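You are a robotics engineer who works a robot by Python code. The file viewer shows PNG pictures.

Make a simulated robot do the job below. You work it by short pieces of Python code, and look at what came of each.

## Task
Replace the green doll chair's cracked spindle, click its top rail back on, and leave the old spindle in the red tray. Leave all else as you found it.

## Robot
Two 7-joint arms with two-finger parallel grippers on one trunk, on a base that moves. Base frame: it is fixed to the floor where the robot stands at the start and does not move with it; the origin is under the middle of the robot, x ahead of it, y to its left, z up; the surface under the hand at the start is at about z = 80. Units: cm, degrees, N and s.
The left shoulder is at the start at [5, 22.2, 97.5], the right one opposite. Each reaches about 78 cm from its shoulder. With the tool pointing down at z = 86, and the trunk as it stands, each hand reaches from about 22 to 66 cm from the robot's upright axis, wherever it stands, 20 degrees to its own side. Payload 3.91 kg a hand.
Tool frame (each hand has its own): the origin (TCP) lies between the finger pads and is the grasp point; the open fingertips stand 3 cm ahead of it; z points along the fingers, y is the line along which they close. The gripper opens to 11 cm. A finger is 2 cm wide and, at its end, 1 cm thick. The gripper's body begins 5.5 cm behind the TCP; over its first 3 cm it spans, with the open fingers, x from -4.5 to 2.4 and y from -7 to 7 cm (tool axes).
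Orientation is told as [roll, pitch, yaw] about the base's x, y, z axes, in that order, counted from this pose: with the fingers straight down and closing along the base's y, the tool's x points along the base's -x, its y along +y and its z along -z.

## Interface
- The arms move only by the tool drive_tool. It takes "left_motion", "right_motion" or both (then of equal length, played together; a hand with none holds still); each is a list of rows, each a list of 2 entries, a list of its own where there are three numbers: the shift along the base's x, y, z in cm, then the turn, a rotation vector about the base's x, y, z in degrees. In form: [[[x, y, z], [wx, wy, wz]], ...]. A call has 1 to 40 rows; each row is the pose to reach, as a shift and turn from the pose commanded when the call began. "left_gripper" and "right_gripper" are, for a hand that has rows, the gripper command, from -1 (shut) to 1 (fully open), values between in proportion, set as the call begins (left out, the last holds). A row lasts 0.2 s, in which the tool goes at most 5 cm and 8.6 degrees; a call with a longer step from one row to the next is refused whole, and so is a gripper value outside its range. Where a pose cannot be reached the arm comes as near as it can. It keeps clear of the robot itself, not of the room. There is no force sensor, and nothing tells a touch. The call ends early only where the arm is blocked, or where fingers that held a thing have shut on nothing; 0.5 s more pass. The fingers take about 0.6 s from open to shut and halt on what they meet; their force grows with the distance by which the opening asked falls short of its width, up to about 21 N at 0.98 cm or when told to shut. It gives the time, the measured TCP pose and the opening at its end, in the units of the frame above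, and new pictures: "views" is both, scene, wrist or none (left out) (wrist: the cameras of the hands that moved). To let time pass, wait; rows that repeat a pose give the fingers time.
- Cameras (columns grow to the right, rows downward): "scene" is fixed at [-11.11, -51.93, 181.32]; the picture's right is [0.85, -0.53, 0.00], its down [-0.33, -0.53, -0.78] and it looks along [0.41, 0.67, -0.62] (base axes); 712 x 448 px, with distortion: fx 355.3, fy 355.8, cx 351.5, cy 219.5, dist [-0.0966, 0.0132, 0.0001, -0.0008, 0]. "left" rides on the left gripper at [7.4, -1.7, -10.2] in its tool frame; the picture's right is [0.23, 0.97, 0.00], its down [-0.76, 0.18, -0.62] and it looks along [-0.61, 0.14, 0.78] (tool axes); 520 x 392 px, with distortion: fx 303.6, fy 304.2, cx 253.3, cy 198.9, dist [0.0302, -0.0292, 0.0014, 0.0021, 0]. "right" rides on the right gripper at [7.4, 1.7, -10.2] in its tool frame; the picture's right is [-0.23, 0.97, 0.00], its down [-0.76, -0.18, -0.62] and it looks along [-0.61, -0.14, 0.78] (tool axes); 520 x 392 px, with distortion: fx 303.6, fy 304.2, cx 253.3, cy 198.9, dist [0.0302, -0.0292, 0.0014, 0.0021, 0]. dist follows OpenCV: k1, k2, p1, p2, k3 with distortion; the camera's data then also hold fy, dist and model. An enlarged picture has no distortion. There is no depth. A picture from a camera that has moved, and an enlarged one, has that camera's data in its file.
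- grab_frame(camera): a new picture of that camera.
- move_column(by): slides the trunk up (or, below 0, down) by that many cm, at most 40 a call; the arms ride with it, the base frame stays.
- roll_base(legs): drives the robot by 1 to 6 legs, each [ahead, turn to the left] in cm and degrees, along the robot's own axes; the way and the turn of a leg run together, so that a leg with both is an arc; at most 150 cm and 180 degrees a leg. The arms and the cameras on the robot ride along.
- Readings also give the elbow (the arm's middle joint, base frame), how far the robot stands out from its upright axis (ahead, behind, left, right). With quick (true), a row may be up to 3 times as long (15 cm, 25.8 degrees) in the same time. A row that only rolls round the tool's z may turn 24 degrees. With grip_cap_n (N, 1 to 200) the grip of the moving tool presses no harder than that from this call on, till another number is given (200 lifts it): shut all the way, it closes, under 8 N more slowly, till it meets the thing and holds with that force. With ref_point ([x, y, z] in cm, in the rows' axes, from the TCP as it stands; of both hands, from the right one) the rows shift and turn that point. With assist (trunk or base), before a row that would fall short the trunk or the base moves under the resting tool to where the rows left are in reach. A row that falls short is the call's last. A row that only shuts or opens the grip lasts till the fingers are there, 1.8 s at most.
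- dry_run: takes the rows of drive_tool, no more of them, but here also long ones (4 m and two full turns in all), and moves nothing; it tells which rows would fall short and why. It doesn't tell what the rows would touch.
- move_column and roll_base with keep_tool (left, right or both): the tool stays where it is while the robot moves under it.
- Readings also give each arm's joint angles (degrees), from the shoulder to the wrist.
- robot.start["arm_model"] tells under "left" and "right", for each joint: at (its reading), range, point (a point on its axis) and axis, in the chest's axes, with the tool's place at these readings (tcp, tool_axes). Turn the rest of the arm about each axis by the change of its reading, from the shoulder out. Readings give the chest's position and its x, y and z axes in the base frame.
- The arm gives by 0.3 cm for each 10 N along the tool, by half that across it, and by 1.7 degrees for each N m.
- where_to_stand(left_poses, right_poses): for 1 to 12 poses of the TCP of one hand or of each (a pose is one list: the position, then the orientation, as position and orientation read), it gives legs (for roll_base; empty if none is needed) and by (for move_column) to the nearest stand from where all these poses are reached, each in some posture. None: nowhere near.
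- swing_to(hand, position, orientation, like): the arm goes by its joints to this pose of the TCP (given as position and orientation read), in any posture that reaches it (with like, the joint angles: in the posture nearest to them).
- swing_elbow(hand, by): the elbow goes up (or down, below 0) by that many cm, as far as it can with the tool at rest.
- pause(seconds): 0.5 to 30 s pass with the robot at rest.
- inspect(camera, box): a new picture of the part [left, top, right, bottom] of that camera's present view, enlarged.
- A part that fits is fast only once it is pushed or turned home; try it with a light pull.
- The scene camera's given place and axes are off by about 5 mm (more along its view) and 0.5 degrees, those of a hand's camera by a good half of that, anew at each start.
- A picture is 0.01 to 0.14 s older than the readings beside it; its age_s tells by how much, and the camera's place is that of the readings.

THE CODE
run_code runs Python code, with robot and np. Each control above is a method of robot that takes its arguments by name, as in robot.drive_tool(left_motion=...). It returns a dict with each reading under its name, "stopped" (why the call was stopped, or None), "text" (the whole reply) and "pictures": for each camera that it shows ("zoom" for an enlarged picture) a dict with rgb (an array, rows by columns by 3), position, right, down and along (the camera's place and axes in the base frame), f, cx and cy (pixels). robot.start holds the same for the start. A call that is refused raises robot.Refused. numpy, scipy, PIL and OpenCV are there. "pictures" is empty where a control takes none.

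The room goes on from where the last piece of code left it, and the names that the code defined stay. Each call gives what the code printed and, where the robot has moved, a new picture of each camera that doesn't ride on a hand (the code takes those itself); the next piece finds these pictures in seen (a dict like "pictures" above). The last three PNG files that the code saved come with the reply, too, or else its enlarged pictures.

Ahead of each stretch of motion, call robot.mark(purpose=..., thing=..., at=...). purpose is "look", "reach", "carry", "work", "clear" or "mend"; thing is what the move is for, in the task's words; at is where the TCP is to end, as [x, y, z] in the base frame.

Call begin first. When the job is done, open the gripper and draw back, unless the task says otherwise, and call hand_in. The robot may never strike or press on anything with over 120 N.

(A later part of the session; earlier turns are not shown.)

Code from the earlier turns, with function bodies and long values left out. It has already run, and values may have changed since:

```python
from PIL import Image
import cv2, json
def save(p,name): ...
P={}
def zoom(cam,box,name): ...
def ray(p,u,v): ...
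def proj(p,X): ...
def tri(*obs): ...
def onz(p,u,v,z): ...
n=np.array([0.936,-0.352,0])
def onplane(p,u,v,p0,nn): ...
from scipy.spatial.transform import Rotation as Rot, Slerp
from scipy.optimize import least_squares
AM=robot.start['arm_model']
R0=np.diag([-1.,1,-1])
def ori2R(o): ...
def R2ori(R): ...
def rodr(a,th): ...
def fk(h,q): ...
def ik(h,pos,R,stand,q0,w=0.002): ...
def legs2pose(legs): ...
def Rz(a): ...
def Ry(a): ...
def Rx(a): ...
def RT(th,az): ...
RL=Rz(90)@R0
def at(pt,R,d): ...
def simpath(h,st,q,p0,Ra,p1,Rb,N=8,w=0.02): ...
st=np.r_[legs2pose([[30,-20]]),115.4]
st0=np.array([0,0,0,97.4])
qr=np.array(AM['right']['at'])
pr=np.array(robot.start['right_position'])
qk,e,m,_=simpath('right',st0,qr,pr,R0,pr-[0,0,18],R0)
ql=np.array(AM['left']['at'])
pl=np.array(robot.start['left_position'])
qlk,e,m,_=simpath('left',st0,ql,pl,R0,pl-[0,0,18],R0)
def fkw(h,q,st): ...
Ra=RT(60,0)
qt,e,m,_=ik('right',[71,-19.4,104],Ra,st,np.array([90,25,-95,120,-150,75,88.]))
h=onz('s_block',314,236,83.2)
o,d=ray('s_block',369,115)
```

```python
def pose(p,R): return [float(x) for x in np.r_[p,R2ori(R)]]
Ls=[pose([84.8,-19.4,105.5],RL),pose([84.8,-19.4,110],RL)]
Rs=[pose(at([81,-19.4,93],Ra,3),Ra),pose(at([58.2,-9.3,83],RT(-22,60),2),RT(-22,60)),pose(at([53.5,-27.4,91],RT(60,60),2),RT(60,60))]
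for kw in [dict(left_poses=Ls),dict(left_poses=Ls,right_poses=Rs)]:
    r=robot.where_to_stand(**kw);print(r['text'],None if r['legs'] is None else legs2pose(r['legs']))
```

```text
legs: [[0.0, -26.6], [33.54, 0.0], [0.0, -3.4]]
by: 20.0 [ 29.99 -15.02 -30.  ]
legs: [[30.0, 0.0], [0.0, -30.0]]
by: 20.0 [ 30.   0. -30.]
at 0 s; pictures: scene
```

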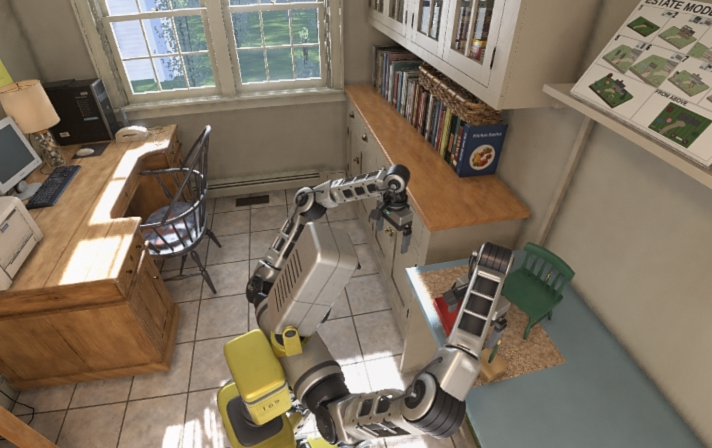

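```python
robot.mark(purpose='reach',thing="green doll chair's top rail",at=[72.5,-12.7,112.2])
r=robot.move_column(by=19,keep_tool='both');print(r['text'])
if r['stopped'] is None:
    r=robot.roll_base(legs=[[30,-22]]);print(r['text'])
S=r
for c in ['left','right']:
    P[c[0]+'1']=robot.grab_frame(camera=c)['pictures'][c];save(P[c[0]+'1'],c+'.png')
```

```text
time: 3.4
left_position: [42.82, 9.67, 112.0]
left_orientation: [0.0, -0.1, -0.1]
left_grip_width: 10.98
left_joint angles: [121.1, 28.5, -103.1, 95.4, -62.8, 90.2, -116.2]
left_elbow: [28.17, 34.77, 129.82]
right_position: [38.47, -25.92, 113.79]
right_orientation: [0.1, 0.0, 0.1]
right_grip_width: 11.0
right_joint angles: [-24.0, 133.6, 37.0, 108.7, -51.2, 82.4, -140.9]
right_elbow: [15.36, -42.93, 135.25]
trunk travel left (down, up): [-40.7, 7.6]
robot x, y, heading: [0.35, -0.09, 0.0]
stands out: [47.3, 29.3, 41.2, 50.4]
chest position: [0.07, -0.01, 116.34]
chest axes: [[1.0, 0.0, 0.0], [0.0, 1.0, 0.0], [0.0, 0.0, 1.0]]
time: 6.0
left_position: [72.93, -11.65, 112.1]
left_orientation: [0.1, -0.1, -20.8]
left_grip_width: 10.98
left_joint angles: [121.2, 28.5, -103.0, 95.3, -62.8, 90.4, -116.2]
left_elbow: [68.53, 17.03, 129.99]
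right_position: [56.13, -43.49, 113.81]
right_orientation: [0.1, 0.0, -20.8]
right_grip_width: 11.0
right_joint angles: [-23.9, 133.7, 37.0, 108.6, -51.1, 82.5, -140.9]
right_elbow: [28.46, -50.94, 135.29]
trunk travel left (down, up): [-40.6, 7.6]
robot x, y, heading: [29.34, -5.4, -20.8]
stands out: [47.3, 29.3, 41.2, 50.4]
chest position: [29.49, -5.48, 116.41]
chest axes: [[0.9349, -0.3549, -0.0001], [0.3549, 0.9349, 0.0], [0.0001, 0.0, 1.0]]
at 6 s; pictures: scene, left.png, right.png
```

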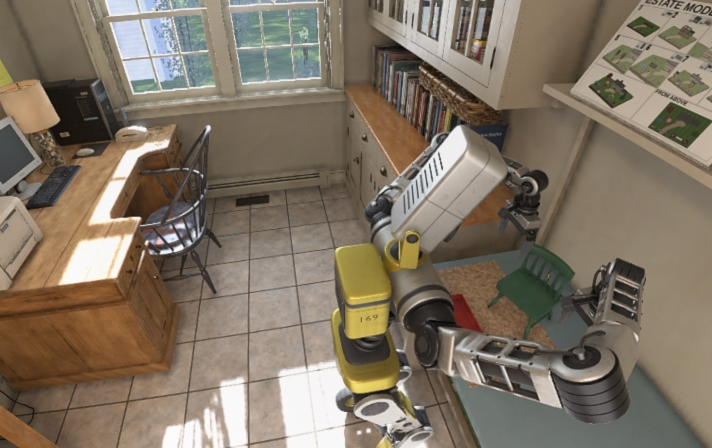

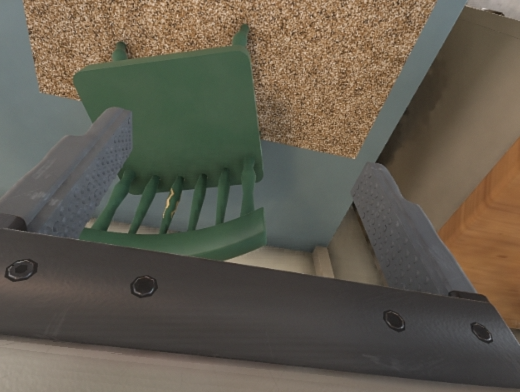

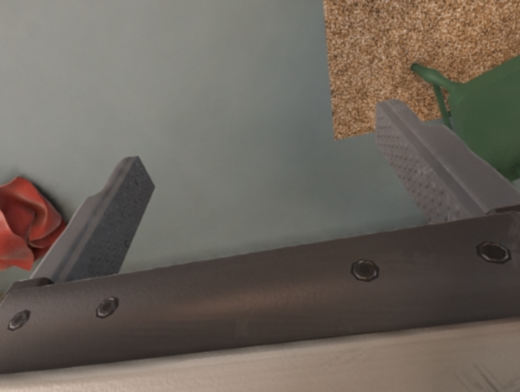

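```python
zoom('left',[70,130,280,288],'l1_back')
zoom('left',[60,10,280,176],'l1_seat')
zoom('scene',[450,235,620,342],'s1_chair')
```

```text
l1_back {'position': array([ 65.42, -10.59, 122.33]), 'right': array([ 0.13,  0.99, -0.  ]), 'down': array([ 0.77, -0.1 ,  0.62]), 'along': array([ 0.62, -0.08, -0.78]), 'f': 753.8, 'cx': 453.7, 'cy': 171.1, 'age_s': 0.115} (392, 520, 3)
l1_seat {'position': array([ 65.42, -10.59, 122.33]), 'right': array([ 0.13,  0.99, -0.  ]), 'down': array([ 0.77, -0.1 ,  0.62]), 'along': array([ 0.62, -0.08, -0.78]), 'f': 716.9, 'cx': 456.9, 'cy': 445.4, 'age_s': 0.115} (392, 520, 3)
s1_chair {'position': array([-11.11, -51.93, 181.32]), 'right': array([ 0.85, -0.53,  0.  ]), 'down': array([-0.33, -0.53, -0.78]), 'along': array([ 0.41,  0.67, -0.62]), 'f': 1333.9, 'cx': -372.9, 'cy': -51.8, 'age_s': 0.085} (449, 712, 3)
at 6 s; pictures: l1_back.png, l1_seat.png, s1_chair.png
```

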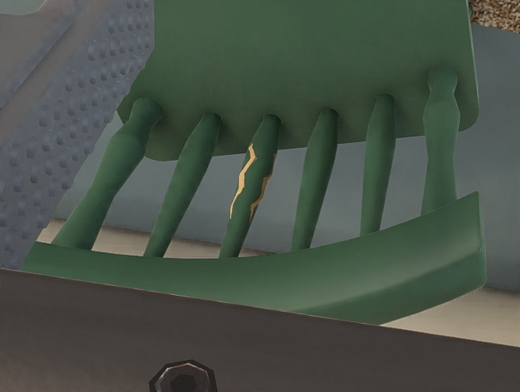

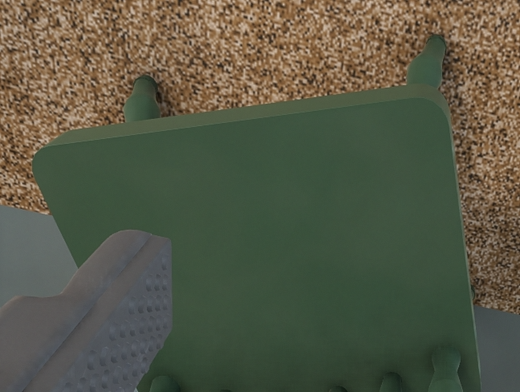

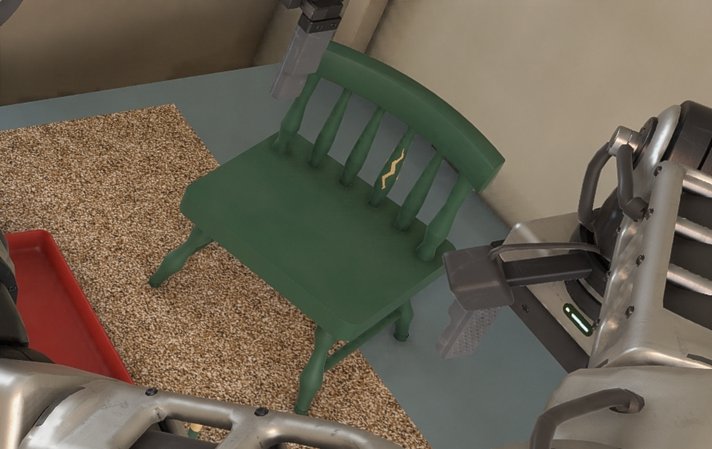

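```python
sb=[(175,238),(226,257),(269,283),(310,312),(347,345),(381,386)]
lb=[(443,82),(384,103),(328,116),(270,122),(211,121),(147,110)]
for a,b in zip(sb,lb): print(tri(('s_back',*a),('l1_back',*b)),onz('l1_back',*b,92),onz('l1_back',*b,92.5))
print('rail front-left bottom',tri(('s_back',187,117),('l1_back',478,191)))
print('rail front-left top',tri(('s_back',203,82),('l1_back',486,257)))
print('rail back-left top',tri(('s_back',219,73),('l1_back',485,286)))
print('feet',onz('l1_seat',146,84,80),onz('l1_seat',436,42,80),onz('r1',415,67,80),onz('s1_chair',155,281,80))
print('FR',tri(('l1_seat',146,84),('r1',415,67),('r_all',130,304)))
print('mat corner',tri(('l1',39,90),('r1',334,139),('r0',224,247)))
for z in [92,92.5]:
    print([onz('l1_seat',*uv,z) for uv in [(60,145),(410,98),(450,150),(474,350)]],[onz('l1_back',*uv,z) for uv in [(170,161),(420,138)]])
```

```text
(array([ 82.58, -13.06,  93.21]), [0.72, 0.72]) [ 84.02 -13.61  92.  ] [ 83.71 -13.56  92.5 ]
(array([ 83.11, -15.92,  93.8 ]), [0.53, 0.53]) [ 84.81 -16.59  92.  ] [ 84.49 -16.49  92.5 ]
(array([ 83.51, -18.62,  93.77]), [0.5, 0.5]) [ 85.19 -19.43  92.  ] [ 84.86 -19.28  92.5 ]
(array([ 83.5 , -21.35,  93.78]), [0.45, 0.45]) [ 85.15 -22.33  92.  ] [ 84.83 -22.13  92.5 ]
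(array([ 83.14, -24.05,  93.71]), [0.44, 0.44]) [ 84.71 -25.17  92.  ] [ 84.39 -24.93  92.5 ]
(array([ 82.33, -26.87,  93.44]), [0.44, 0.44]) [ 83.67 -28.02  92.  ] [ 83.37 -27.73  92.5 ]
rail front-left bottom (array([ 80.2 , -11.65, 103.9 ]), [0.58, 0.58])
rail front-left top (array([ 80.26, -11.59, 106.76]), [0.56, 0.56])
rail back-left top (array([ 81.12, -11.77, 107.16]), [0.47, 0.47])
feet [ 71.97 -28.37  80.  ] [ 72.08 -12.59  80.  ] [ 72.08 -27.51  80.  ] [ 71.76 -11.48  80.  ]
FR (array([ 71.68, -27.74,  81.  ]), [0.23, 0.1, 0.2])
mat corner (array([ 75.48, -41.02,  81.12]), [0.1, 0.21, 0.22])
[array([ 71.8, -27.7,  92. ]), array([ 71.97, -13.32,  92.  ]), array([ 74.11, -12.05,  92.  ]), array([ 83.6, -12.2,  92. ])] [array([ 86.82, -28.06,  92.  ]), array([ 87.09, -15.21,  92.  ])]
[array([ 71.69, -27.41,  92.5 ]), array([ 71.86, -13.28,  92.5 ]), array([ 73.97, -12.02,  92.5 ]), array([ 83.3 , -12.17,  92.5 ])] [array([ 86.46, -27.77,  92.5 ]), array([ 86.73, -15.13,  92.5 ])]
at 6 s; pictures: none, as the robot has not moved
```

```python
def meas(h,r=None):
    r=r or S; return np.array(r[h+'_position'],float),ori2R(r[h+'_orientation'])
CMD={h:meas(h) for h in ['left','right']}
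def g(w): return float(np.clip(w/5.5-1,-1,1))
def ease(N):
    s=np.linspace(0,1,N+1)[1:]
    return s-np.sin(2*np.pi*s)/(2*np.pi)*0.55 if N>2 else s
def torows(h,poses):
    p0,Ra=CMD[h]
    return [[[float(x) for x in p-p0],[float(x) for x in Rot.from_matrix(R@Ra.T).as_rotvec(degrees=True)]] for p,R in poses]
def line(h,p1,R1=None,N=None,v=3.0,w=7.5,ctrl=None):
    p0,Ra=CMD[h];p1=np.array(p1,float);R1=Ra if R1 is None else R1
    ang=np.degrees(Rot.from_matrix(R1@Ra.T).magnitude())
    N=N or max(2,int(np.ceil(1.55*max(np.linalg.norm(p1-p0)/v,ang/w))))
    sl=Slerp([0,1],Rot.from_matrix([Ra,R1]))
    C=[p0]+[np.array(c,float) for c in (ctrl or [])]+[p1]
    def bez(s):
        c=C
        while len(c)>1: c=[a*(1-s)+b*s for a,b in zip(c[:-1],c[1:])]
        return c[0]
    return [(bez(s),sl(min(s,1)).as_matrix()) for s in ease(N)]
def go(left=None,right=None,dry=False,**kw):
    global S
    a={}
    if left is not None: a['left_motion']=torows('left',left)
    if right is not None: a['right_motion']=torows('right',right)
    d=robot.dry_run(**a)['text']
    if dry or 'every row is in reach' not in d:
        print('DRY:',d);return None
    r=robot.drive_tool(**a,**kw);S=r
    for h,ps in [('left',left),('right',right)]:
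        if ps is not None:
            CMD[h]=ps[-1] if r['stopped'] is None else meas(h)
            p,R=meas(h)
            print(h,'t',r['time'],'pos',p,'err',p-CMD[h][0],'rot err',Rot.from_matrix(R@CMD[h][1].T).as_rotvec(degrees=True),'w',r[h+'_grip_width'],'q',r[h+'_joint angles'])
    if r['stopped']: print('STOPPED',r['text'])
    return r
VIEWS=[]
def snap(c,name,sv=True):
    r=robot.grab_frame(camera=c);p=r['pictures'][c];P[name]=p;p['cam']=c;VIEWS.append(name)
    if sv: save(p,name+'.png')
    return p
robot.mark(purpose='reach',thing="green doll chair's top rail",at=[84.6,-19.7,111.5])
r=go(left=line('left',[84.6,-19.7,111.5],RL,w=8.3),left_gripper=g(5.5))
if r: snap('left','l2')
```

```text
left t 10.7 pos [ 84.45 -19.58 111.58] err [-0.15  0.12  0.08] rot err [-0.1  0.   0. ] w 5.53 q [116.0, 2.9, -117.7, 44.9, -53.7, 91.5, -33.1]
at 11 s; pictures: scene, l2.png
```

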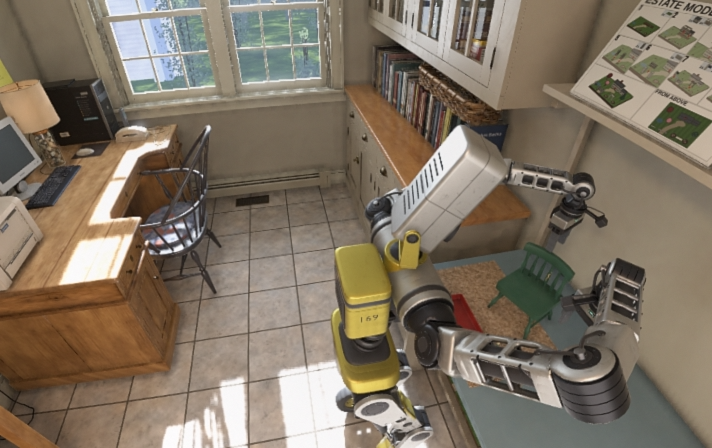

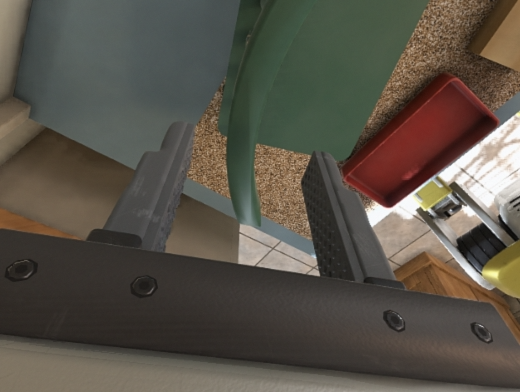

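```python
st=np.array([29.49,-5.48,-20.8,116.41])
zoom('left',[100,0,420,241],'l2_z')
Ra=RT(58,0);pt=np.array([72.5,-19.8,101.5])
qt,e,m,_=ik('right',pt,Ra,st,np.array([88,22,-95,120,-152,75,85.]),w=0.02);print(qt.round(),e)
q0=np.array(S['right_joint angles'])
for s in np.linspace(0,1,11):
    p,R,pts=fkw('right',q0+(qt-q0)*s,st);print(round(s,2),p.round(1),(p+R@[0,6.5,3]).round(1),(p+R@[0,-6.5,3]).round(1),(p+R@[7.4,1.7,-10.2]).round(),pts[3].round())
print(R2ori(Ra))
```

```text
l2_z {'position': array([ 86.21, -27.02, 121.98]), 'right': array([-0.97, -0.23,  0.  ]), 'down': array([-0.18,  0.76,  0.62]), 'along': array([-0.14,  0.6 , -0.78]), 'f': 495.0, 'cx': 250.4, 'cy': 323.1, 'age_s': 0.103} (392, 520, 3)
[  86.   24.  -97.  123. -156.   78.   88.] 0.0018154067215662487
0.0 [ 56.2 -43.4 113.8] [ 58.5 -37.4 110.8] [ 53.8 -49.5 110.8] [ 50. -39. 124.] [ 28. -51. 135.]
0.1 [ 53.1 -51.4 112.7] [ 58.5 -47.7 109.9] [ 48.2 -55.5 109.5] [ 49. -44. 122.] [ 23. -53. 132.]
0.2 [ 50.2 -56.6 109.4] [ 57.  -55.8 107.3] [ 44.3 -57.8 105.6] [ 49. -48. 119.] [ 19. -55. 128.]
0.3 [ 49.2 -58.7 104.7] [ 55.9 -60.7 103. ] [ 43.6 -57.1 100.4] [ 51. -51. 115.] [ 17. -56. 122.]
0.4 [ 50.7 -57.9  99.7] [ 56.5 -61.9  98.2] [ 46.4 -54.2  95.4] [ 54. -52. 111.] [ 18. -57. 116.]
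0.5 [ 54.6 -54.6  95.9] [ 59.1 -60.   94.4] [ 51.7 -49.6  91.7] [ 58. -51. 108.] [ 21. -57. 112.]
0.6 [ 59.8 -49.4  94.1] [ 63.3 -55.4  92.5] [ 58.4 -43.6  90.1] [ 63. -47. 106.] [ 26. -57. 108.]
0.7 [ 65.1 -42.6  94.4] [ 67.8 -49.1  92.8] [ 65.1 -36.6  90.6] [ 67. -42. 107.] [ 32. -56. 107.]
0.8 [ 69.4 -35.   96.3] [ 71.6 -41.6  94.8] [ 70.6 -28.8  93. ] [ 69. -35. 109.] [ 38. -54. 107.]
0.9 [ 71.9 -27.2  99. ] [ 74.1 -33.8  97.5] [ 74.1 -20.8  96.4] [ 70. -28. 112.] [ 44. -51. 110.]
1.0 [ 72.5 -19.8 101.5] [ 75.  -26.3  99.9] [ 75.  -13.3  99.9] [ 68. -22. 113.] [ 49. -48. 114.]
[ -0.  58. 180.]
at 11 s; pictures: l2_z.png
```

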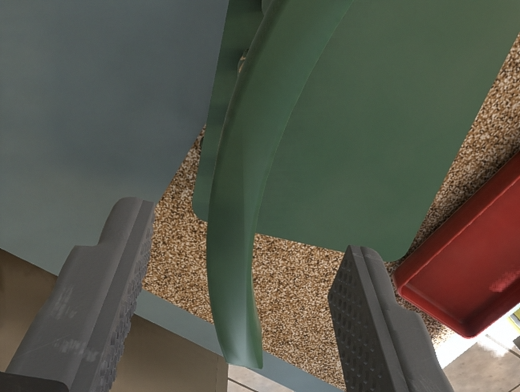

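```python
pt=np.array([71.5,-20,108.])
qt,e,m,_=ik('right',pt,Ra,st,np.array([105,22,-105,120,-140,75,90.]),w=0.02);print(qt.round(),e)
for s in np.linspace(0,1,11):
    p,R,pts=fkw('right',q0+(qt-q0)*s,st);print(round(s,2),p.round(1),(p+R@[0,6.5,3]).round(1),(p+R@[0,-6.5,3]).round(1),(p+R@[7.4,1.7,-10.2]).round(),pts[3].round())
```

```text
[ 106.   24. -101.  126. -141.   74.   94.] 0.0012770709985228056
0.0 [ 56.2 -43.4 113.8] [ 58.5 -37.4 110.8] [ 53.8 -49.5 110.8] [ 50. -39. 124.] [ 28. -51. 135.]
0.1 [ 53.  -50.9 113.5] [ 58.6 -47.2 110.9] [ 48.2 -54.9 110.1] [ 49. -44. 123.] [ 22. -53. 133.]
0.2 [ 50.5 -55.5 111. ] [ 57.4 -54.8 109.3] [ 44.8 -56.5 106.9] [ 49. -47. 121.] [ 18. -54. 128.]
0.3 [ 50.1 -57.1 107.1] [ 56.9 -59.1 106. ] [ 45.  -55.2 102.5] [ 51. -50. 118.] [ 16. -56. 122.]
0.4 [ 52.5 -55.8 103.4] [ 58.3 -59.8 102.2] [ 48.7 -51.7  98.9] [ 55. -51. 115.] [ 18. -57. 117.]
0.5 [ 56.9 -52.1 101. ] [ 61.7 -57.2  99.6] [ 54.6 -46.6  97. ] [ 59. -50. 113.] [ 21. -57. 112.]
0.6 [ 62.1 -46.4 100.7] [ 66.  -52.2  98.9] [ 61.1 -40.2  97.2] [ 64. -46. 113.] [ 27. -57. 110.]
0.7 [ 66.8 -39.5 102.1] [ 69.9 -45.6 100.2] [ 66.9 -33.   99. ] [ 67. -40. 115.] [ 33. -56. 110.]
0.8 [ 69.9 -32.1 104.4] [ 72.6 -38.5 102.5] [ 71.1 -25.6 101.7] [ 69. -33. 117.] [ 40. -55. 113.]
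0.9 [ 71.3 -25.3 106.6] [ 73.8 -31.8 104.8] [ 73.3 -18.8 104.4] [ 69. -27. 119.] [ 45. -52. 118.]
1.0 [ 71.5 -20.  108. ] [ 74.  -26.5 106.4] [ 74.  -13.5 106.4] [ 67. -22. 120.] [ 48. -47. 124.]
at 11 s; pictures: none, as the robot has not moved
```

```python
robot.mark(purpose='reach',thing="green doll chair's seat, to hold it down",at=[float(x) for x in pt])
try:
    r=robot.swing_to(hand='right',position=[float(x) for x in pt],orientation=[0,58,180],like=[float(x) for x in qt]);S=r
    print(r['text'])
    CMD['right']=meas('right')
    snap('right','r2')
except robot.Refused as e: print('refused',e)
```

```text
refused it found no way there; nothing moved
at 11 s; pictures: scene
```

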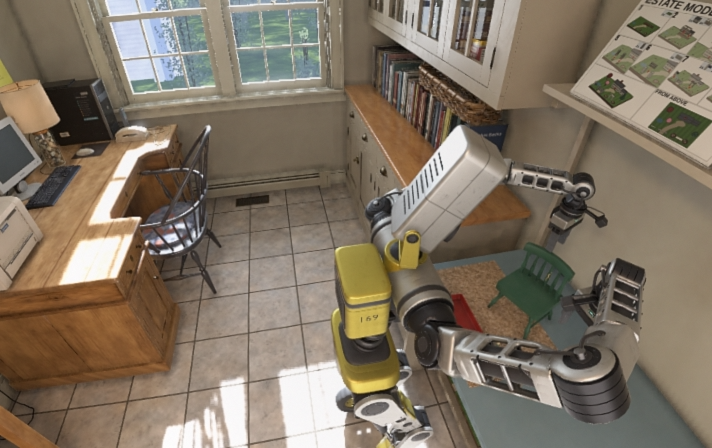

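```python
qm=q0+(qt-q0)*0.78
pm,Rm,_=fkw('right',qm,st);print(qm.round(),pm,R2ori(Rm))
robot.mark(purpose='reach',thing="green doll chair's seat, to hold it down",at=[float(x) for x in pm])
try:
    r=robot.swing_to(hand='right',position=[float(x) for x in pm],orientation=[float(x) for x in R2ori(Rm)],like=[float(x) for x in qm]);S=r
    print(r['text'])
    CMD['right']=meas('right')
    snap('right','r2')
except robot.Refused as e: print('refused',e)
```

```text
[  77.   48.  -71.  122. -121.   76.   42.] [ 69.41 -33.58 103.91] [   4.53   38.85 -169.22]
time: 14.8
left_position: [84.49, -19.6, 111.61]
left_orientation: [0.0, 0.1, 90.0]
left_grip_width: 5.53
left_joint angles: [116.0, 2.9, -117.6, 44.8, -53.7, 91.5, -33.2]
left_elbow: [67.33, 3.64, 128.74]
right_position: [69.35, -33.52, 103.92]
right_orientation: [4.4, 39.0, -169.3]
right_grip_width: 11.0
right_joint angles: [75.4, 47.8, -68.4, 122.1, -121.3, 77.1, 41.8]
right_elbow: [38.48, -55.05, 111.94]
trunk travel left (down, up): [-40.6, 7.6]
robot x, y, heading: [29.35, -5.41, -20.8]
stands out: [63.0, 29.3, 29.4, 49.7]
chest position: [29.37, -5.62, 116.4]
chest axes: [[0.9349, -0.3549, 0.0], [0.3549, 0.9349, 0.0], [0.0, 0.0, 1.0]]
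at 15 s; pictures: scene, r2.png
```

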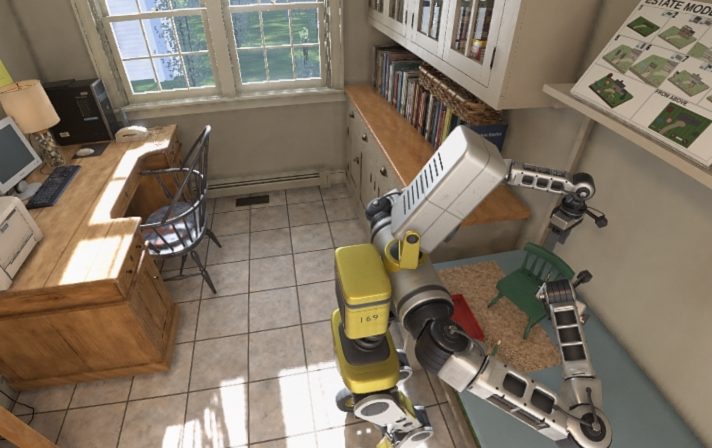

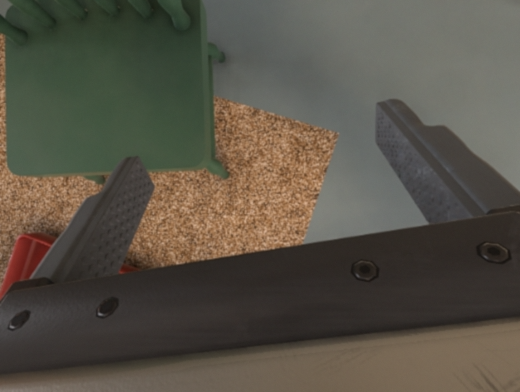

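```python
def mosaic(c,name,box=(0,0,520,294),k=3,sv=False):
    W,H=(520,392) if c!='scene' else (712,448)
    tw,th=W/k,H/k
    nx=max(1,int(np.ceil((box[2]-box[0]-8)/(tw-8))));ny=max(1,int(np.ceil((box[3]-box[1]-8)/(th-8))))
    b=robot.grab_frame(camera=c)['pictures'][c]
    f=b['f']*k;cx=(b['cx']-box[0])*k;cy=(b['cy']-box[1])*k
    sz=(int((box[2]-box[0])*k),int((box[3]-box[1])*k));acc=np.zeros((sz[1],sz[0],3));ws=np.zeros((sz[1],sz[0]))
    for x in np.linspace(box[0],box[2]-tw,nx):
        for y in np.linspace(box[1],box[3]-th,ny):
            z=robot.inspect(camera=c,box=[int(round(x)),int(round(y)),int(round(x+tw)),int(round(y+th))])['pictures']['zoom']
            s=f/z['f'];M=np.array([[s,0,cx-s*z['cx']],[0,s,cy-s*z['cy']]])
            acc+=cv2.warpAffine(z['rgb'].astype(np.float32),M,sz);ws+=cv2.warpAffine(np.ones(z['rgb'].shape[:2],np.float32),M,sz)
    p=dict(rgb=(acc/np.maximum(ws,1e-3)[...,None]).clip(0,255).astype(np.uint8),f=f,cx=cx,cy=cy,cam=c,**{k_:np.array(b[k_]) for k_ in ['position','right','down','along']})
    if c!='scene': p['tcp']=meas(c)
    P[name]=p
    if sv: save(p,name+'.png')
    return p
mosaic('right','R2');mosaic('left','L2')
zoom('scene',[435,320,555,396],'s2_block')
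robot.mark(purpose='reach',thing="green doll chair's seat, to hold it down",at=[75,-19.8,100])
r=go(right=line('right',[75,-19.8,100],Ra),right_gripper=g(4.0))
if r: mosaic('right','R3',sv=True)
```

```text
s2_block {'position': array([-11.11, -51.93, 181.32]), 'right': array([ 0.85, -0.53,  0.  ]), 'down': array([-0.33, -0.53, -0.78]), 'along': array([ 0.41,  0.67, -0.62]), 'f': 1869.9, 'cx': -435.7, 'cy': -535.7, 'age_s': 0.083} (449, 712, 3)
right t 16.9 pos [ 75.05 -19.83 100.08] err [ 0.05 -0.03  0.08] rot err [-0.11  0.4  -0.27] w 4.0 q [65.6, 21.4, -78.4, 116.1, -163.3, 79.8, 69.1]
at 17 s; pictures: scene, s2_block.png, R3.png
```

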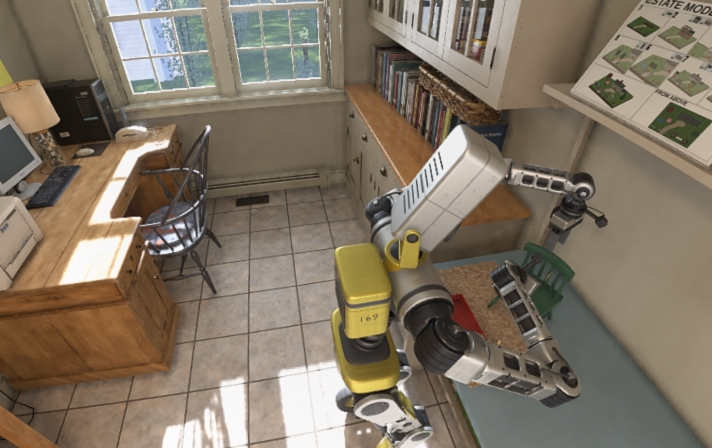

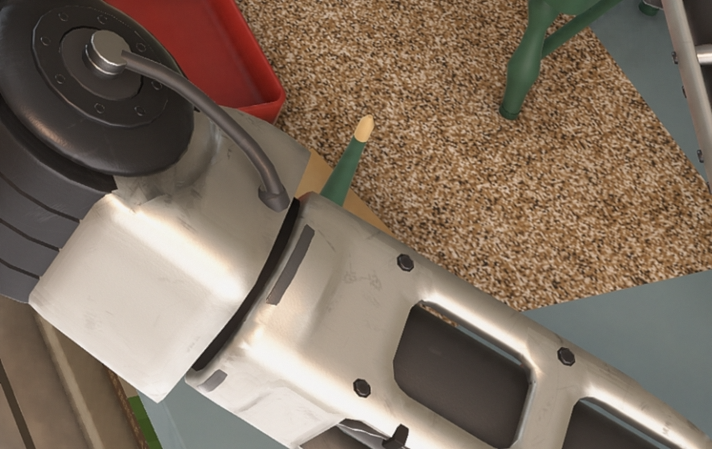

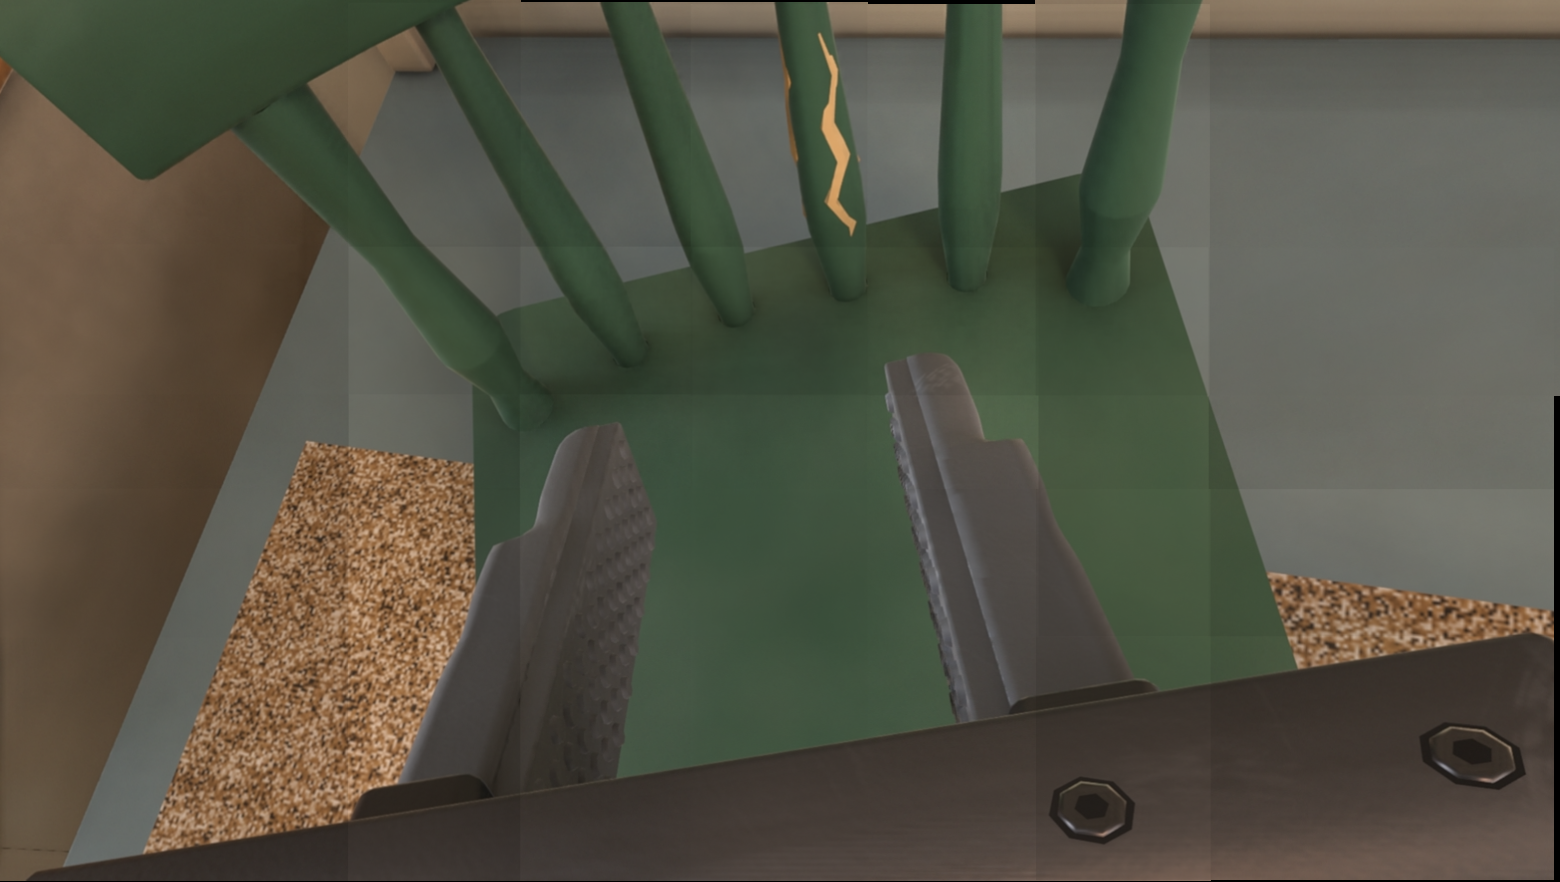

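```python
for nm,c,grp in [('r0','right','r0'),('r_all','right','r0'),('r_block','right','r0'),('r_under','right','r0'),('r1','right','r1'),('R2','right','r2'),('r2','right','r2'),('R3','right','r3'),('l0','left','l0'),('l_all','left','l0'),('l1','left','l1'),('l1_seat','left','l1'),('l1_back','left','l1'),('L2','left','l2'),('l2','left','l2'),('l2_z','left','l2'),('s1_chair','scene','s'),('s2_block','scene','s'),('s_block','scene','s'),('s_back','scene','s'),('s_seat','scene','s')]:
    P[nm]['cam']=c;P[nm]['grp']=grp
res=0.1;xs=np.arange(40,92,res);ys=np.arange(-45,18,res)
GX,GY=np.meshgrid(xs,ys)
def ortho(nm,z=80.3):
    p=P[nm];X=np.c_[GX.ravel(),GY.ravel(),np.full(GX.size,z)]
    uv=proj(p,X).astype(np.float32);d=(X-p['position']);c=d@p['along']/np.linalg.norm(d,axis=1)
    uv[c<0.6]=-100
    im=cv2.remap(cv2.GaussianBlur(p['rgb'],(0,0),0.7),uv[:,0].reshape(GX.shape),uv[:,1].reshape(GX.shape),cv2.INTER_LINEAR).astype(np.float32)
    b=cv2.GaussianBlur(im,(0,0),3);gr=im.mean(2)
    hp=cv2.GaussianBlur(gr,(0,0),1.0)-cv2.GaussianBlur(gr,(0,0),4)
    sd=np.sqrt(cv2.GaussianBlur(hp**2,(0,0),4))
    m=(b[...,0]>b[...,1]*1.12)&(b[...,0]<b[...,1]*1.65)&(b[...,1]>b[...,2]*1.1)&(sd>2.5)
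    return hp,m,im
def matches(a,b,O,hw=14,sr=22,step=20):
    ha,ma,_=O[a];hb,mb,_=O[b];out=[]
    m=cv2.erode((ma&mb).astype(np.uint8),np.ones((2*hw+1,2*hw+1),np.uint8))
    for i in range(hw+sr,len(ys)-hw-sr,step):
        for j in range(hw+sr,len(xs)-hw-sr,step):
            if not m[i,j]: continue
            c=cv2.matchTemplate(hb[i-hw-sr:i+hw+sr+1,j-hw-sr:j+hw+sr+1],ha[i-hw:i+hw+1,j-hw:j+hw+1],cv2.TM_CCOEFF_NORMED)
            _,mx,_,(u,v)=cv2.minMaxLoc(c)
            if mx<0.68 or min(u,v)==0 or max(u,v)==2*sr: continue
            du=(c[v,u-1]-c[v,u+1])/(2*(c[v,u-1]-2*mx+c[v,u+1]));dv=(c[v-1,u]-c[v+1,u])/(2*(c[v-1,u]-2*mx+c[v+1,u]))
            Xa=np.array([xs[j],ys[i],80.3]);Xb=Xa+[(u+du-sr)*res,(v+dv-sr)*res,0]
            out.append((a,b,Xa,Xb))
    return out
names=['r_all','r0','r1','R2','R3','l_all','l1','l1_seat','L2','s1_chair','s2_block']
O={k:ortho(k) for k in names};MM=[]
for i,a in enumerate(names):
    for b in names[i+1:]:
        if P[a]['grp']==P[b]['grp']: continue
        m=matches(a,b,O)
        if len(m)>=2:
            d=np.array([x[3]-x[2] for x in m]);print(a,b,len(m),np.median(d,0)[:2],d.std(0)[:2]);MM+=m
```

```text
r_all r1 37 [-0.38 -0.01] [0.03 0.03]
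r_all R2 43 [ 0.09 -0.48] [0.02 0.01]
r_all l_all 9 [-0.01 -0.86] [0.02 0.05]
r_all l1 26 [-0.09 -0.59] [0.1  0.07]
r_all l1_seat 9 [-0.09 -0.57] [0.06 0.04]
r_all L2 8 [ 0.37 -0.53] [0.06 0.09]
r_all s1_chair 40 [-0.88  0.31] [0.07 0.04]
r_all s2_block 43 [-0.73  0.34] [0.05 0.05]
r0 r1 24 [-0.27  0.02] [0.03 0.03]
r0 R2 6 [ 0.19 -0.45] [0.01 0.02]
r0 l_all 3 [ 0.27 -0.73] [0.11 0.01]
r0 l1 7 [-0.13 -0.51] [0.08 0.05]
r0 L2 4 [ 0.42 -0.51] [0.01 0.01]
r0 s1_chair 10 [-0.74  0.31] [0.03 0.02]
r0 s2_block 11 [-0.63  0.33] [0.05 0.03]
r1 R2 26 [ 0.47 -0.47] [0.02 0.02]
r1 l1 16 [ 0.21 -0.55] [0.06 0.01]
r1 l1_seat 7 [ 0.27 -0.53] [0.05 0.01]
r1 s1_chair 12 [-0.45  0.4 ] [0.03 0.01]
r1 s2_block 30 [-0.34  0.37] [0.04 0.02]
R2 l_all 9 [-0.08 -0.29] [0.04 0.01]
R2 l1 10 [-0.28 -0.07] [0.05 0.02]
R2 l1_seat 3 [-0.23 -0.06] [0.02 0.01]
R2 L2 5 [ 0.26 -0.08] [0.02 0.01]
R2 s1_chair 15 [-1.08  0.77] [0.11 0.05]
R2 s2_block 37 [-0.82  0.82] [0.05 0.05]
R3 l_all 11 [-0.06 -0.22] [0.03 0.02]
R3 l1 21 [-0.06 -0.12] [0.05 0.03]
R3 L2 4 [ 0.42 -0.17] [0.02 0.01]
R3 s1_chair 20 [-1.22  0.97] [0.03 0.03]
l_all l1 43 [0.02 0.13] [0.02 0.02]
l_all L2 16 [0.52 0.08] [0.01 0.02]
l_all s1_chair 40 [-1.11  1.11] [0.08 0.05]
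l_all s2_block 3 [-0.73  1.07] [0.01 0.03]
l1 L2 17 [ 0.49 -0.04] [0.02 0.03]
l1 s1_chair 47 [-1.13  1.  ] [0.15 0.08]
l1 s2_block 11 [-0.57  0.92] [0.1  0.02]
l1_seat s1_chair 4 [-0.79  0.92] [0.04 0.01]
l1_seat s2_block 6 [-0.58  0.9 ] [0.09 0.01]
L2 s1_chair 15 [-1.65  1.01] [0.06 0.07]
L2 s2_block 2 [-1.15  0.82] [0.02 0.  ]
at 17 s; pictures: none, as the robot has not moved
```

```python
CT={'left':(np.array([7.4,-1.7,-10.2]),None),'right':(np.array([7.4,1.7,-10.2]),None)}
def axes(p):
    A=np.c_[p['right'],p['down'],p['along']];u,s,vt=np.linalg.svd(A);return u@vt
# nominal mounts from readings
for c,lst in [('left',[(P['l0'],meas('left',robot.start)),(P['L2'],P['L2']['tcp'])]),('right',[(P['r0'],meas('right',robot.start)),(P['R2'],P['R2']['tcp']),(P['R3'],P['R3']['tcp'])])]:
    ts=[R.T@(p['position']-t_) for p,(t_,R) in lst];Rs_=Rot.from_matrix([R.T@axes(p) for p,(t_,R) in lst])
    print(c,ts,(Rs_*Rs_.mean().inv()).as_rotvec(degrees=True))
    CT[c]=(np.mean(ts,0),Rs_.mean().as_matrix())
cams=['left','right','scene'];grps=['r0','r1','r2','r3','l0','l1','l2','s']
def camdir(nm,X): p=P[nm];d=axes(p).T@(X-p['position']);return d/np.linalg.norm(d)
def pixdir(nm,u,v): return axes(P[nm]).T@ray(nm,u,v)[1]
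def pack(side):
    nm=[m[side] for m in MM]
    return dict(d=np.array([camdir(m[side],m[2+side]) for m in MM]),A=np.array([axes(P[k]) for k in nm]),o=np.array([P[k]['position'] for k in nm]),c=np.array([cams.index(P[k]['cam']) for k in nm]),g=np.array([grps.index(P[k]['grp']) for k in nm]))
FING=[('R3',621,423,-2.0),('R3',885,364,2.0),('r_all',313,68,5.5),('r0',138.5,156,-5.5),('l2_z',153.5,203,-2.765),('l2_z',349,246,2.765),('l1_seat',171,238,-5.49)]
def solveBA():
    D=[pack(0),pack(1)];ng=len(grps)
    def f(x):
        C=x[:18].reshape(3,6);z=x[18];fc=x[19:22];G=x[22:].reshape(ng,6)
        RC=Rot.from_rotvec(C[:,3:],degrees=True).as_matrix();RG=Rot.from_rotvec(G[:,3:],degrees=True).as_matrix()
        Xs=[]
        for q in D:
            d=np.einsum('nij,nj->ni',RG[q['g']]@q['A']@RC[q['c']],q['d']);o=q['o']+np.einsum('nij,nj->ni',q['A'],C[q['c'],:3])+G[q['g'],:3]
            Xs.append((o+d*((z-o[:,2])/d[:,2])[:,None])[:,:2])
        r=[((Xs[0]-Xs[1])/0.06).ravel()]
        for nm,u,v,y in FING:
            ci=cams.index(P[nm]['cam']);t_,A=CT[P[nm]['cam']]
            d=A@RC[ci]@pixdir(nm,u,v);o=t_+A@C[ci,:3]
            r.append(np.cross(np.array([fc[0],y+np.sign(y)*fc[1],fc[2]])-o,d)/0.04)
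        r+=[(C[:2,:3]/0.25).ravel(),(C[:2,3:]/0.3).ravel(),C[2,:3]/0.6,C[2,3:]/0.5,[(z-80.2)/0.5],(fc-[0.85,0,3])/[0.2,0.1,0.15],(G[:,:3]/0.06).ravel(),(G[:,3:]/0.1).ravel()]
        return np.concatenate(r)
    x0=np.r_[np.zeros(18),80.3,0.85,0,3,np.zeros(ng*6)]
    s=least_squares(f,x0,loss='soft_l1');sd=np.sqrt(np.diag(np.linalg.inv(s.jac.T@s.jac)))
    print(s.x[:18].reshape(3,6),'\nsd',sd[:18].reshape(3,6),'\nz,finger',s.x[18:22],sd[18:22],'\n',s.x[22:].reshape(ng,6),'rms',s.fun[:2*len(MM)].std()*0.06, s.fun[2*len(MM):2*len(MM)+3*len(FING)]*0.04)
    return s.x
xb=solveBA()
```

```text
left [array([  7.35,  -1.78, -10.2 ]), array([  7.47,  -1.75, -10.25])] [[-0.04 -0.03 -0.09]
 [ 0.04  0.03  0.09]]
right [array([  7.35,   1.91, -10.28]), array([  7.36,   1.72, -10.18]), array([  7.37,   1.8 , -10.15])] [[ 0.03 -0.05  0.  ]
 [-0.06  0.02  0.04]
 [ 0.03  0.02 -0.04]]
[[ 0.11 -0.17  0.25 -0.28  0.17 -0.13]
 [-0.08  0.17  0.43  0.13 -0.19  0.24]
 [-0.12  0.32  0.44  0.2   0.71  0.35]] 
sd [[0.04 0.07 0.12 0.1  0.08 0.09]
 [0.03 0.08 0.12 0.12 0.07 0.1 ]
 [0.2  0.18 0.2  0.11 0.13 0.12]] 
z,finger [80.06  0.9   0.11  2.96] [0.13 0.07 0.03 0.12] 
 [[ 0.07  0.   -0.01 -0.03  0.12 -0.03]
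 [ 0.03 -0.01  0.01 -0.03 -0.17 -0.03]
 [ 0.03 -0.09  0.02 -0.05 -0.05  0.03]
 [ 0.01 -0.02 -0.01 -0.03  0.04 -0.07]
 [-0.02  0.02 -0.01  0.01  0.09 -0.02]
 [-0.1   0.03  0.07  0.03 -0.01  0.02]
 [-0.03  0.04 -0.06  0.06  0.01  0.02]
 [-0.    0.   -0.    0.01 -0.   -0.02]] rms 0.019192642913012235 [-0.02 -0.   -0.01  0.    0.01  0.   -0.01 -0.03  0.   -0.01  0.   -0.
  0.    0.    0.   -0.04 -0.02 -0.01  0.    0.04  0.01]
at 17 s; pictures: none, as the robot has not moved
```

```python
def cal(p):
    if isinstance(p,str): p=P[p]
    C=xb[:18].reshape(3,6)[cams.index(p['cam'])];A=axes(p);q=dict(p)
    o=p['position']+A@C[:3];A=A@Rot.from_rotvec(C[3:],degrees=True).as_matrix()
    if p.get('grp') in grps:
        G=xb[22:].reshape(-1,6)[grps.index(p['grp'])];o=o+G[:3];A=Rot.from_rotvec(G[3:],degrees=True).as_matrix()@A
    q.update(position=o,right=A[:,0],down=A[:,1],along=A[:,2]);return q
rb=[(526,405),(629,349),(736,310),(848,285),(966,275),(1099,281)]
for a,b,c in zip(sb,lb,rb): print(tri((cal('s_back'),*a),(cal('l1_back'),*b),(cal('R3'),*c)),onz(cal('R3'),*c,92))
print('rail front-left bottom',tri((cal('s_back'),187,117),(cal('l1_back'),478,191),(cal('R3'),143,183)))
print('rail front-left top',tri((cal('s_back'),203,82),(cal('l1_back'),486,257),(cal('l2_z'),262,368)))
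print('rail back-left top',tri((cal('s_back'),219,73),(cal('l1_back'),485,286),(cal('l2_z'),224,361)))
def crop(name,box,s=1,out=None,gam=1):
    im=P[name]['rgb'][box[1]:box[3],box[0]:box[2]];im=(255*(im/255.)**gam).astype(np.uint8)
    Image.fromarray(cv2.resize(im,None,fx=s,fy=s,interpolation=cv2.INTER_CUBIC)).save(out or name+'_c.png')
crop('R2',(0,0,800,600));crop('L2',(400,0,1200,750))
```

```text
(array([ 83.75, -13.29,  92.21]), [0.1, 0.15, 0.12]) [ 83.83 -13.1   92.  ]
(array([ 84.43, -16.22,  92.61]), [0.1, 0.02, 0.1]) [ 84.79 -15.99  92.  ]
(array([ 84.88, -19.01,  92.52]), [0.07, 0.01, 0.08]) [ 85.2 -18.9  92. ]
(array([ 84.82, -21.83,  92.56]), [0.08, 0.01, 0.09]) [ 85.15 -21.8   92.  ]
(array([ 84.36, -24.59,  92.55]), [0.07, 0.05, 0.12]) [ 84.63 -24.64  92.  ]
(array([ 83.45, -27.47,  92.37]), [0.03, 0.06, 0.08]) [ 83.61 -27.56  92.  ]
rail front-left bottom (array([ 81.98, -11.77, 102.4 ]), [0.05, 0.08, 0.08])
rail front-left top (array([ 82.03, -11.79, 105.36]), [0.12, 0.26, 0.15])
rail back-left top (array([ 83.69, -11.82, 105.22]), [0.06, 0.07, 0.01])
at 17 s; pictures: R2_c.png, L2_c.png
```

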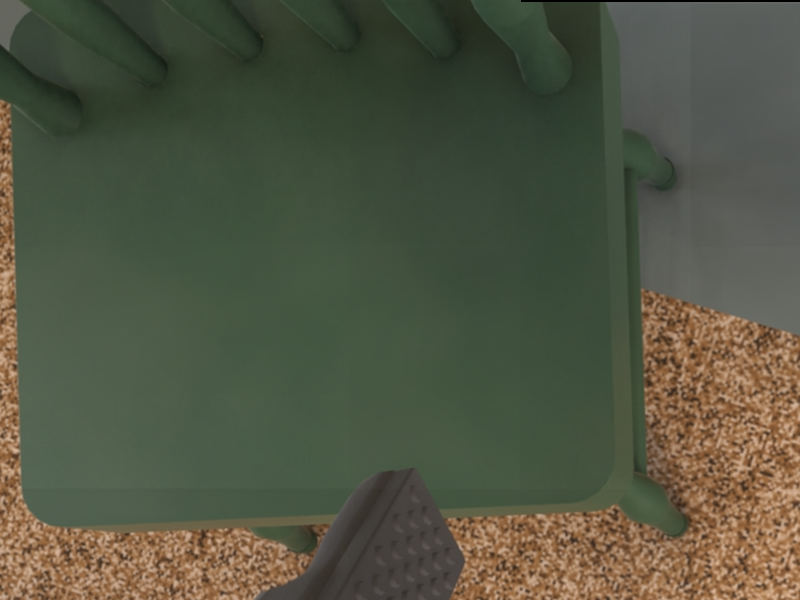

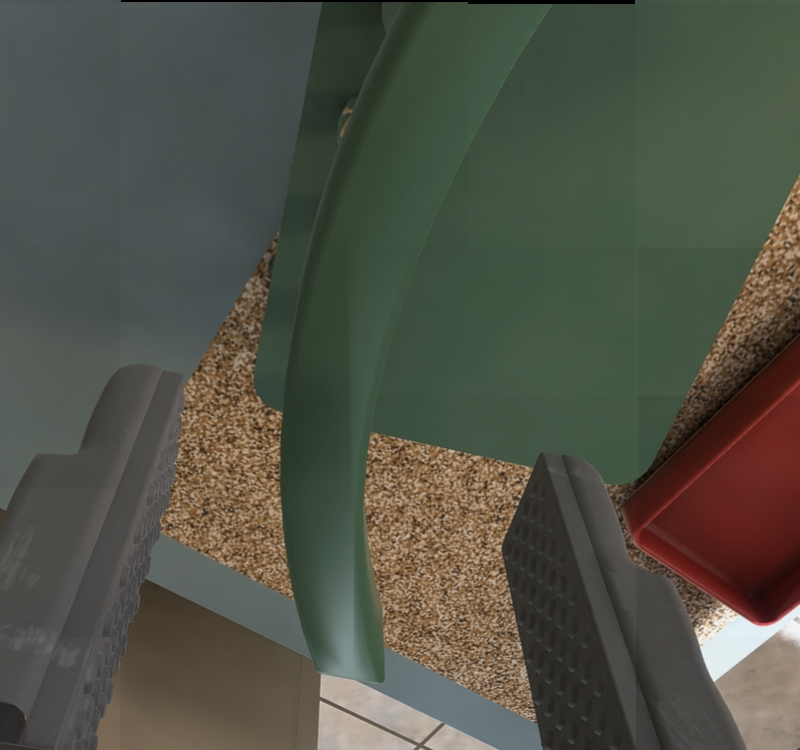

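```python
L2=cal('L2')
print('front bottom');print(np.array([onz(L2,400+u,v,102.3) for u,v in [(551,5),(466,150),(416,260),(378,400),(365,500)]]))
for z in [105.3,106]:
    print('back top',z);print(np.array([onz(L2,400+u,v,z) for u,v in [(403,5),(338,150),(305,260),(284,400),(281,500),(298,620)]]))
r2b=[(55,110),(150,68),(246,44),(341,35),(443,41),(546,69)]
for b,c,d in zip(lb,rb,r2b): print(tri((cal('l1_back'),*b),(cal('R3'),*c),(cal('R2'),*d)))
for z in [92,92.5]:
    print(z,'right edge R3',onz(cal('R3'),1150,220,z),onz(cal('R3'),1297,668,z),'R2',onz(cal('R2'),602,60,z),onz(cal('R2'),612,440,z))
    print(z,'left edge R3',onz(cal('R3'),472,400,z),onz(cal('R3'),476,580,z),'R2',onz(cal('R2'),12,130,z),onz(cal('R2'),21,470,z))
    print(z,'back edge R3',onz(cal('R3'),525,305,z),onz(cal('R3'),1078,174,z))
print('crown',[onplane(cal('s_back'),u,v,np.array([x,0,0]),np.array([1,0,0])) for u,v,x in [(330,117,85.7),(370,139,85.9),(410,166,85.7),(493,251,83.45)]])
```

```text
front bottom
[[ 82.34 -25.94 102.3 ]
 [ 83.1  -23.33 102.3 ]
 [ 83.48 -21.07 102.3 ]
 [ 83.47 -17.79 102.3 ]
 [ 83.13 -15.08 102.3 ]]
back top 105.3
[[ 85.09 -25.6  105.3 ]
 [ 85.61 -23.42 105.3 ]
 [ 85.79 -21.55 105.3 ]
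 [ 85.66 -18.81 105.3 ]
 [ 85.31 -16.54 105.3 ]
 [ 84.34 -13.38 105.3 ]]
back top 106
[[ 85.13 -25.66 106.  ]
 [ 85.63 -23.58 106.  ]
 [ 85.8  -21.79 106.  ]
 [ 85.68 -19.17 106.  ]
 [ 85.35 -16.99 106.  ]
 [ 84.42 -13.97 106.  ]]
(array([ 83.5 , -13.31,  92.64]), [0.13, 0.1, 0.04])
(array([ 84.35, -16.18,  92.67]), [0.05, 0.05, 0.0])
(array([ 84.79, -18.98,  92.6 ]), [0.04, 0.04, 0.0])
(array([ 84.69, -21.77,  92.69]), [0.05, 0.06, 0.01])
(array([ 84.31, -24.56,  92.58]), [0.08, 0.09, 0.01])
(array([ 83.3 , -27.37,  92.57]), [0.08, 0.08, 0.02])
92 right edge R3 [ 84.96 -29.09  92.  ] [ 73.82 -28.95  92.  ] R2 [ 83.74 -28.75  92.  ] [ 73.39 -28.58  92.  ]
92 left edge R3 [ 84.36 -11.6   92.  ] [ 79.24 -11.58  92.  ] R2 [ 83.41 -11.36  92.  ] [ 73.57 -11.29  92.  ]
92 back edge R3 [ 86.95 -13.21  92.  ] [ 86.78 -27.84  92.  ]
92.5 right edge R3 [ 84.58 -28.89  92.5 ] [ 73.73 -28.75  92.5 ] R2 [ 83.43 -28.87  92.5 ] [ 73.29 -28.71  92.5 ]
92.5 left edge R3 [ 84.   -11.86  92.5 ] [ 79.01 -11.84  92.5 ] R2 [ 83.1  -11.84  92.5 ] [ 73.47 -11.77  92.5 ]
92.5 back edge R3 [ 86.52 -13.43  92.5 ] [ 86.35 -27.68  92.5 ]
crown [array([ 85.7 , -17.76, 105.22]), array([ 85.9 , -20.14, 105.26]), array([ 85.7 , -22.69, 105.31]), array([ 83.45, -28.87, 105.22])]
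at 17 s; pictures: none, as the robot has not moved
```

```python
YAW=-0.75
RLg=Rz(90+YAW)@R0; Rs58=RT(58,YAW)
eL=meas('left')[0]-CMD['left'][0];print(eL)
pLg=np.array([84.87,-20.38,105.3])-eL*np.array([1,1,0])
pS=np.array([79.7,-20.38,94.75])
Rr=line('right',pS+[0,0,0.7],Rs58,N=7,ctrl=[[79.7,-20.38,98]])+[(pS+[0,0,dz],Rs58) for dz in (0.45,0.2,0)]
Ll=line('left',pLg,RLg,N=10,ctrl=[pLg+[0,0,4]])
robot.mark(purpose='reach',thing="top rail (left hand) and seat (right hand) of the green doll chair",at=[84.87,-20.38,105.3])
r=go(left=Ll,right=Rr,left_gripper=g(4.0))
if r:
    mosaic('right','R4',sv=True);mosaic('left','L4',sv=True);zoom('scene',[480,215,600,291],'s4')
```

```text
[-0.11  0.08  0.14]
left t 19.3 pos [ 84.94 -20.2  105.34] err [-0.04  0.26  0.04] rot err [-0.2  -0.1   0.25] w 4.01 q [110.4, 3.0, -119.4, 47.3, -55.9, 84.6, -32.3]
right t 19.3 pos [ 79.88 -20.44  95.09] err [ 0.18 -0.06  0.34] rot err [-0.27 -0.2   0.13] w 4.0 q [74.4, 18.8, -94.4, 102.2, -164.1, 65.6, 81.1]
s4 {'position': array([-11.11, -51.93, 181.32]), 'right': array([ 0.85, -0.53,  0.  ]), 'down': array([-0.33, -0.53, -0.78]), 'along': array([ 0.41,  0.67, -0.62]), 'f': 1909.3, 'cx': -700.3, 'cy': 34.5, 'age_s': 0.098} (449, 712, 3)
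at 19 s; pictures: scene, R4.png, L4.png, s4.png
```

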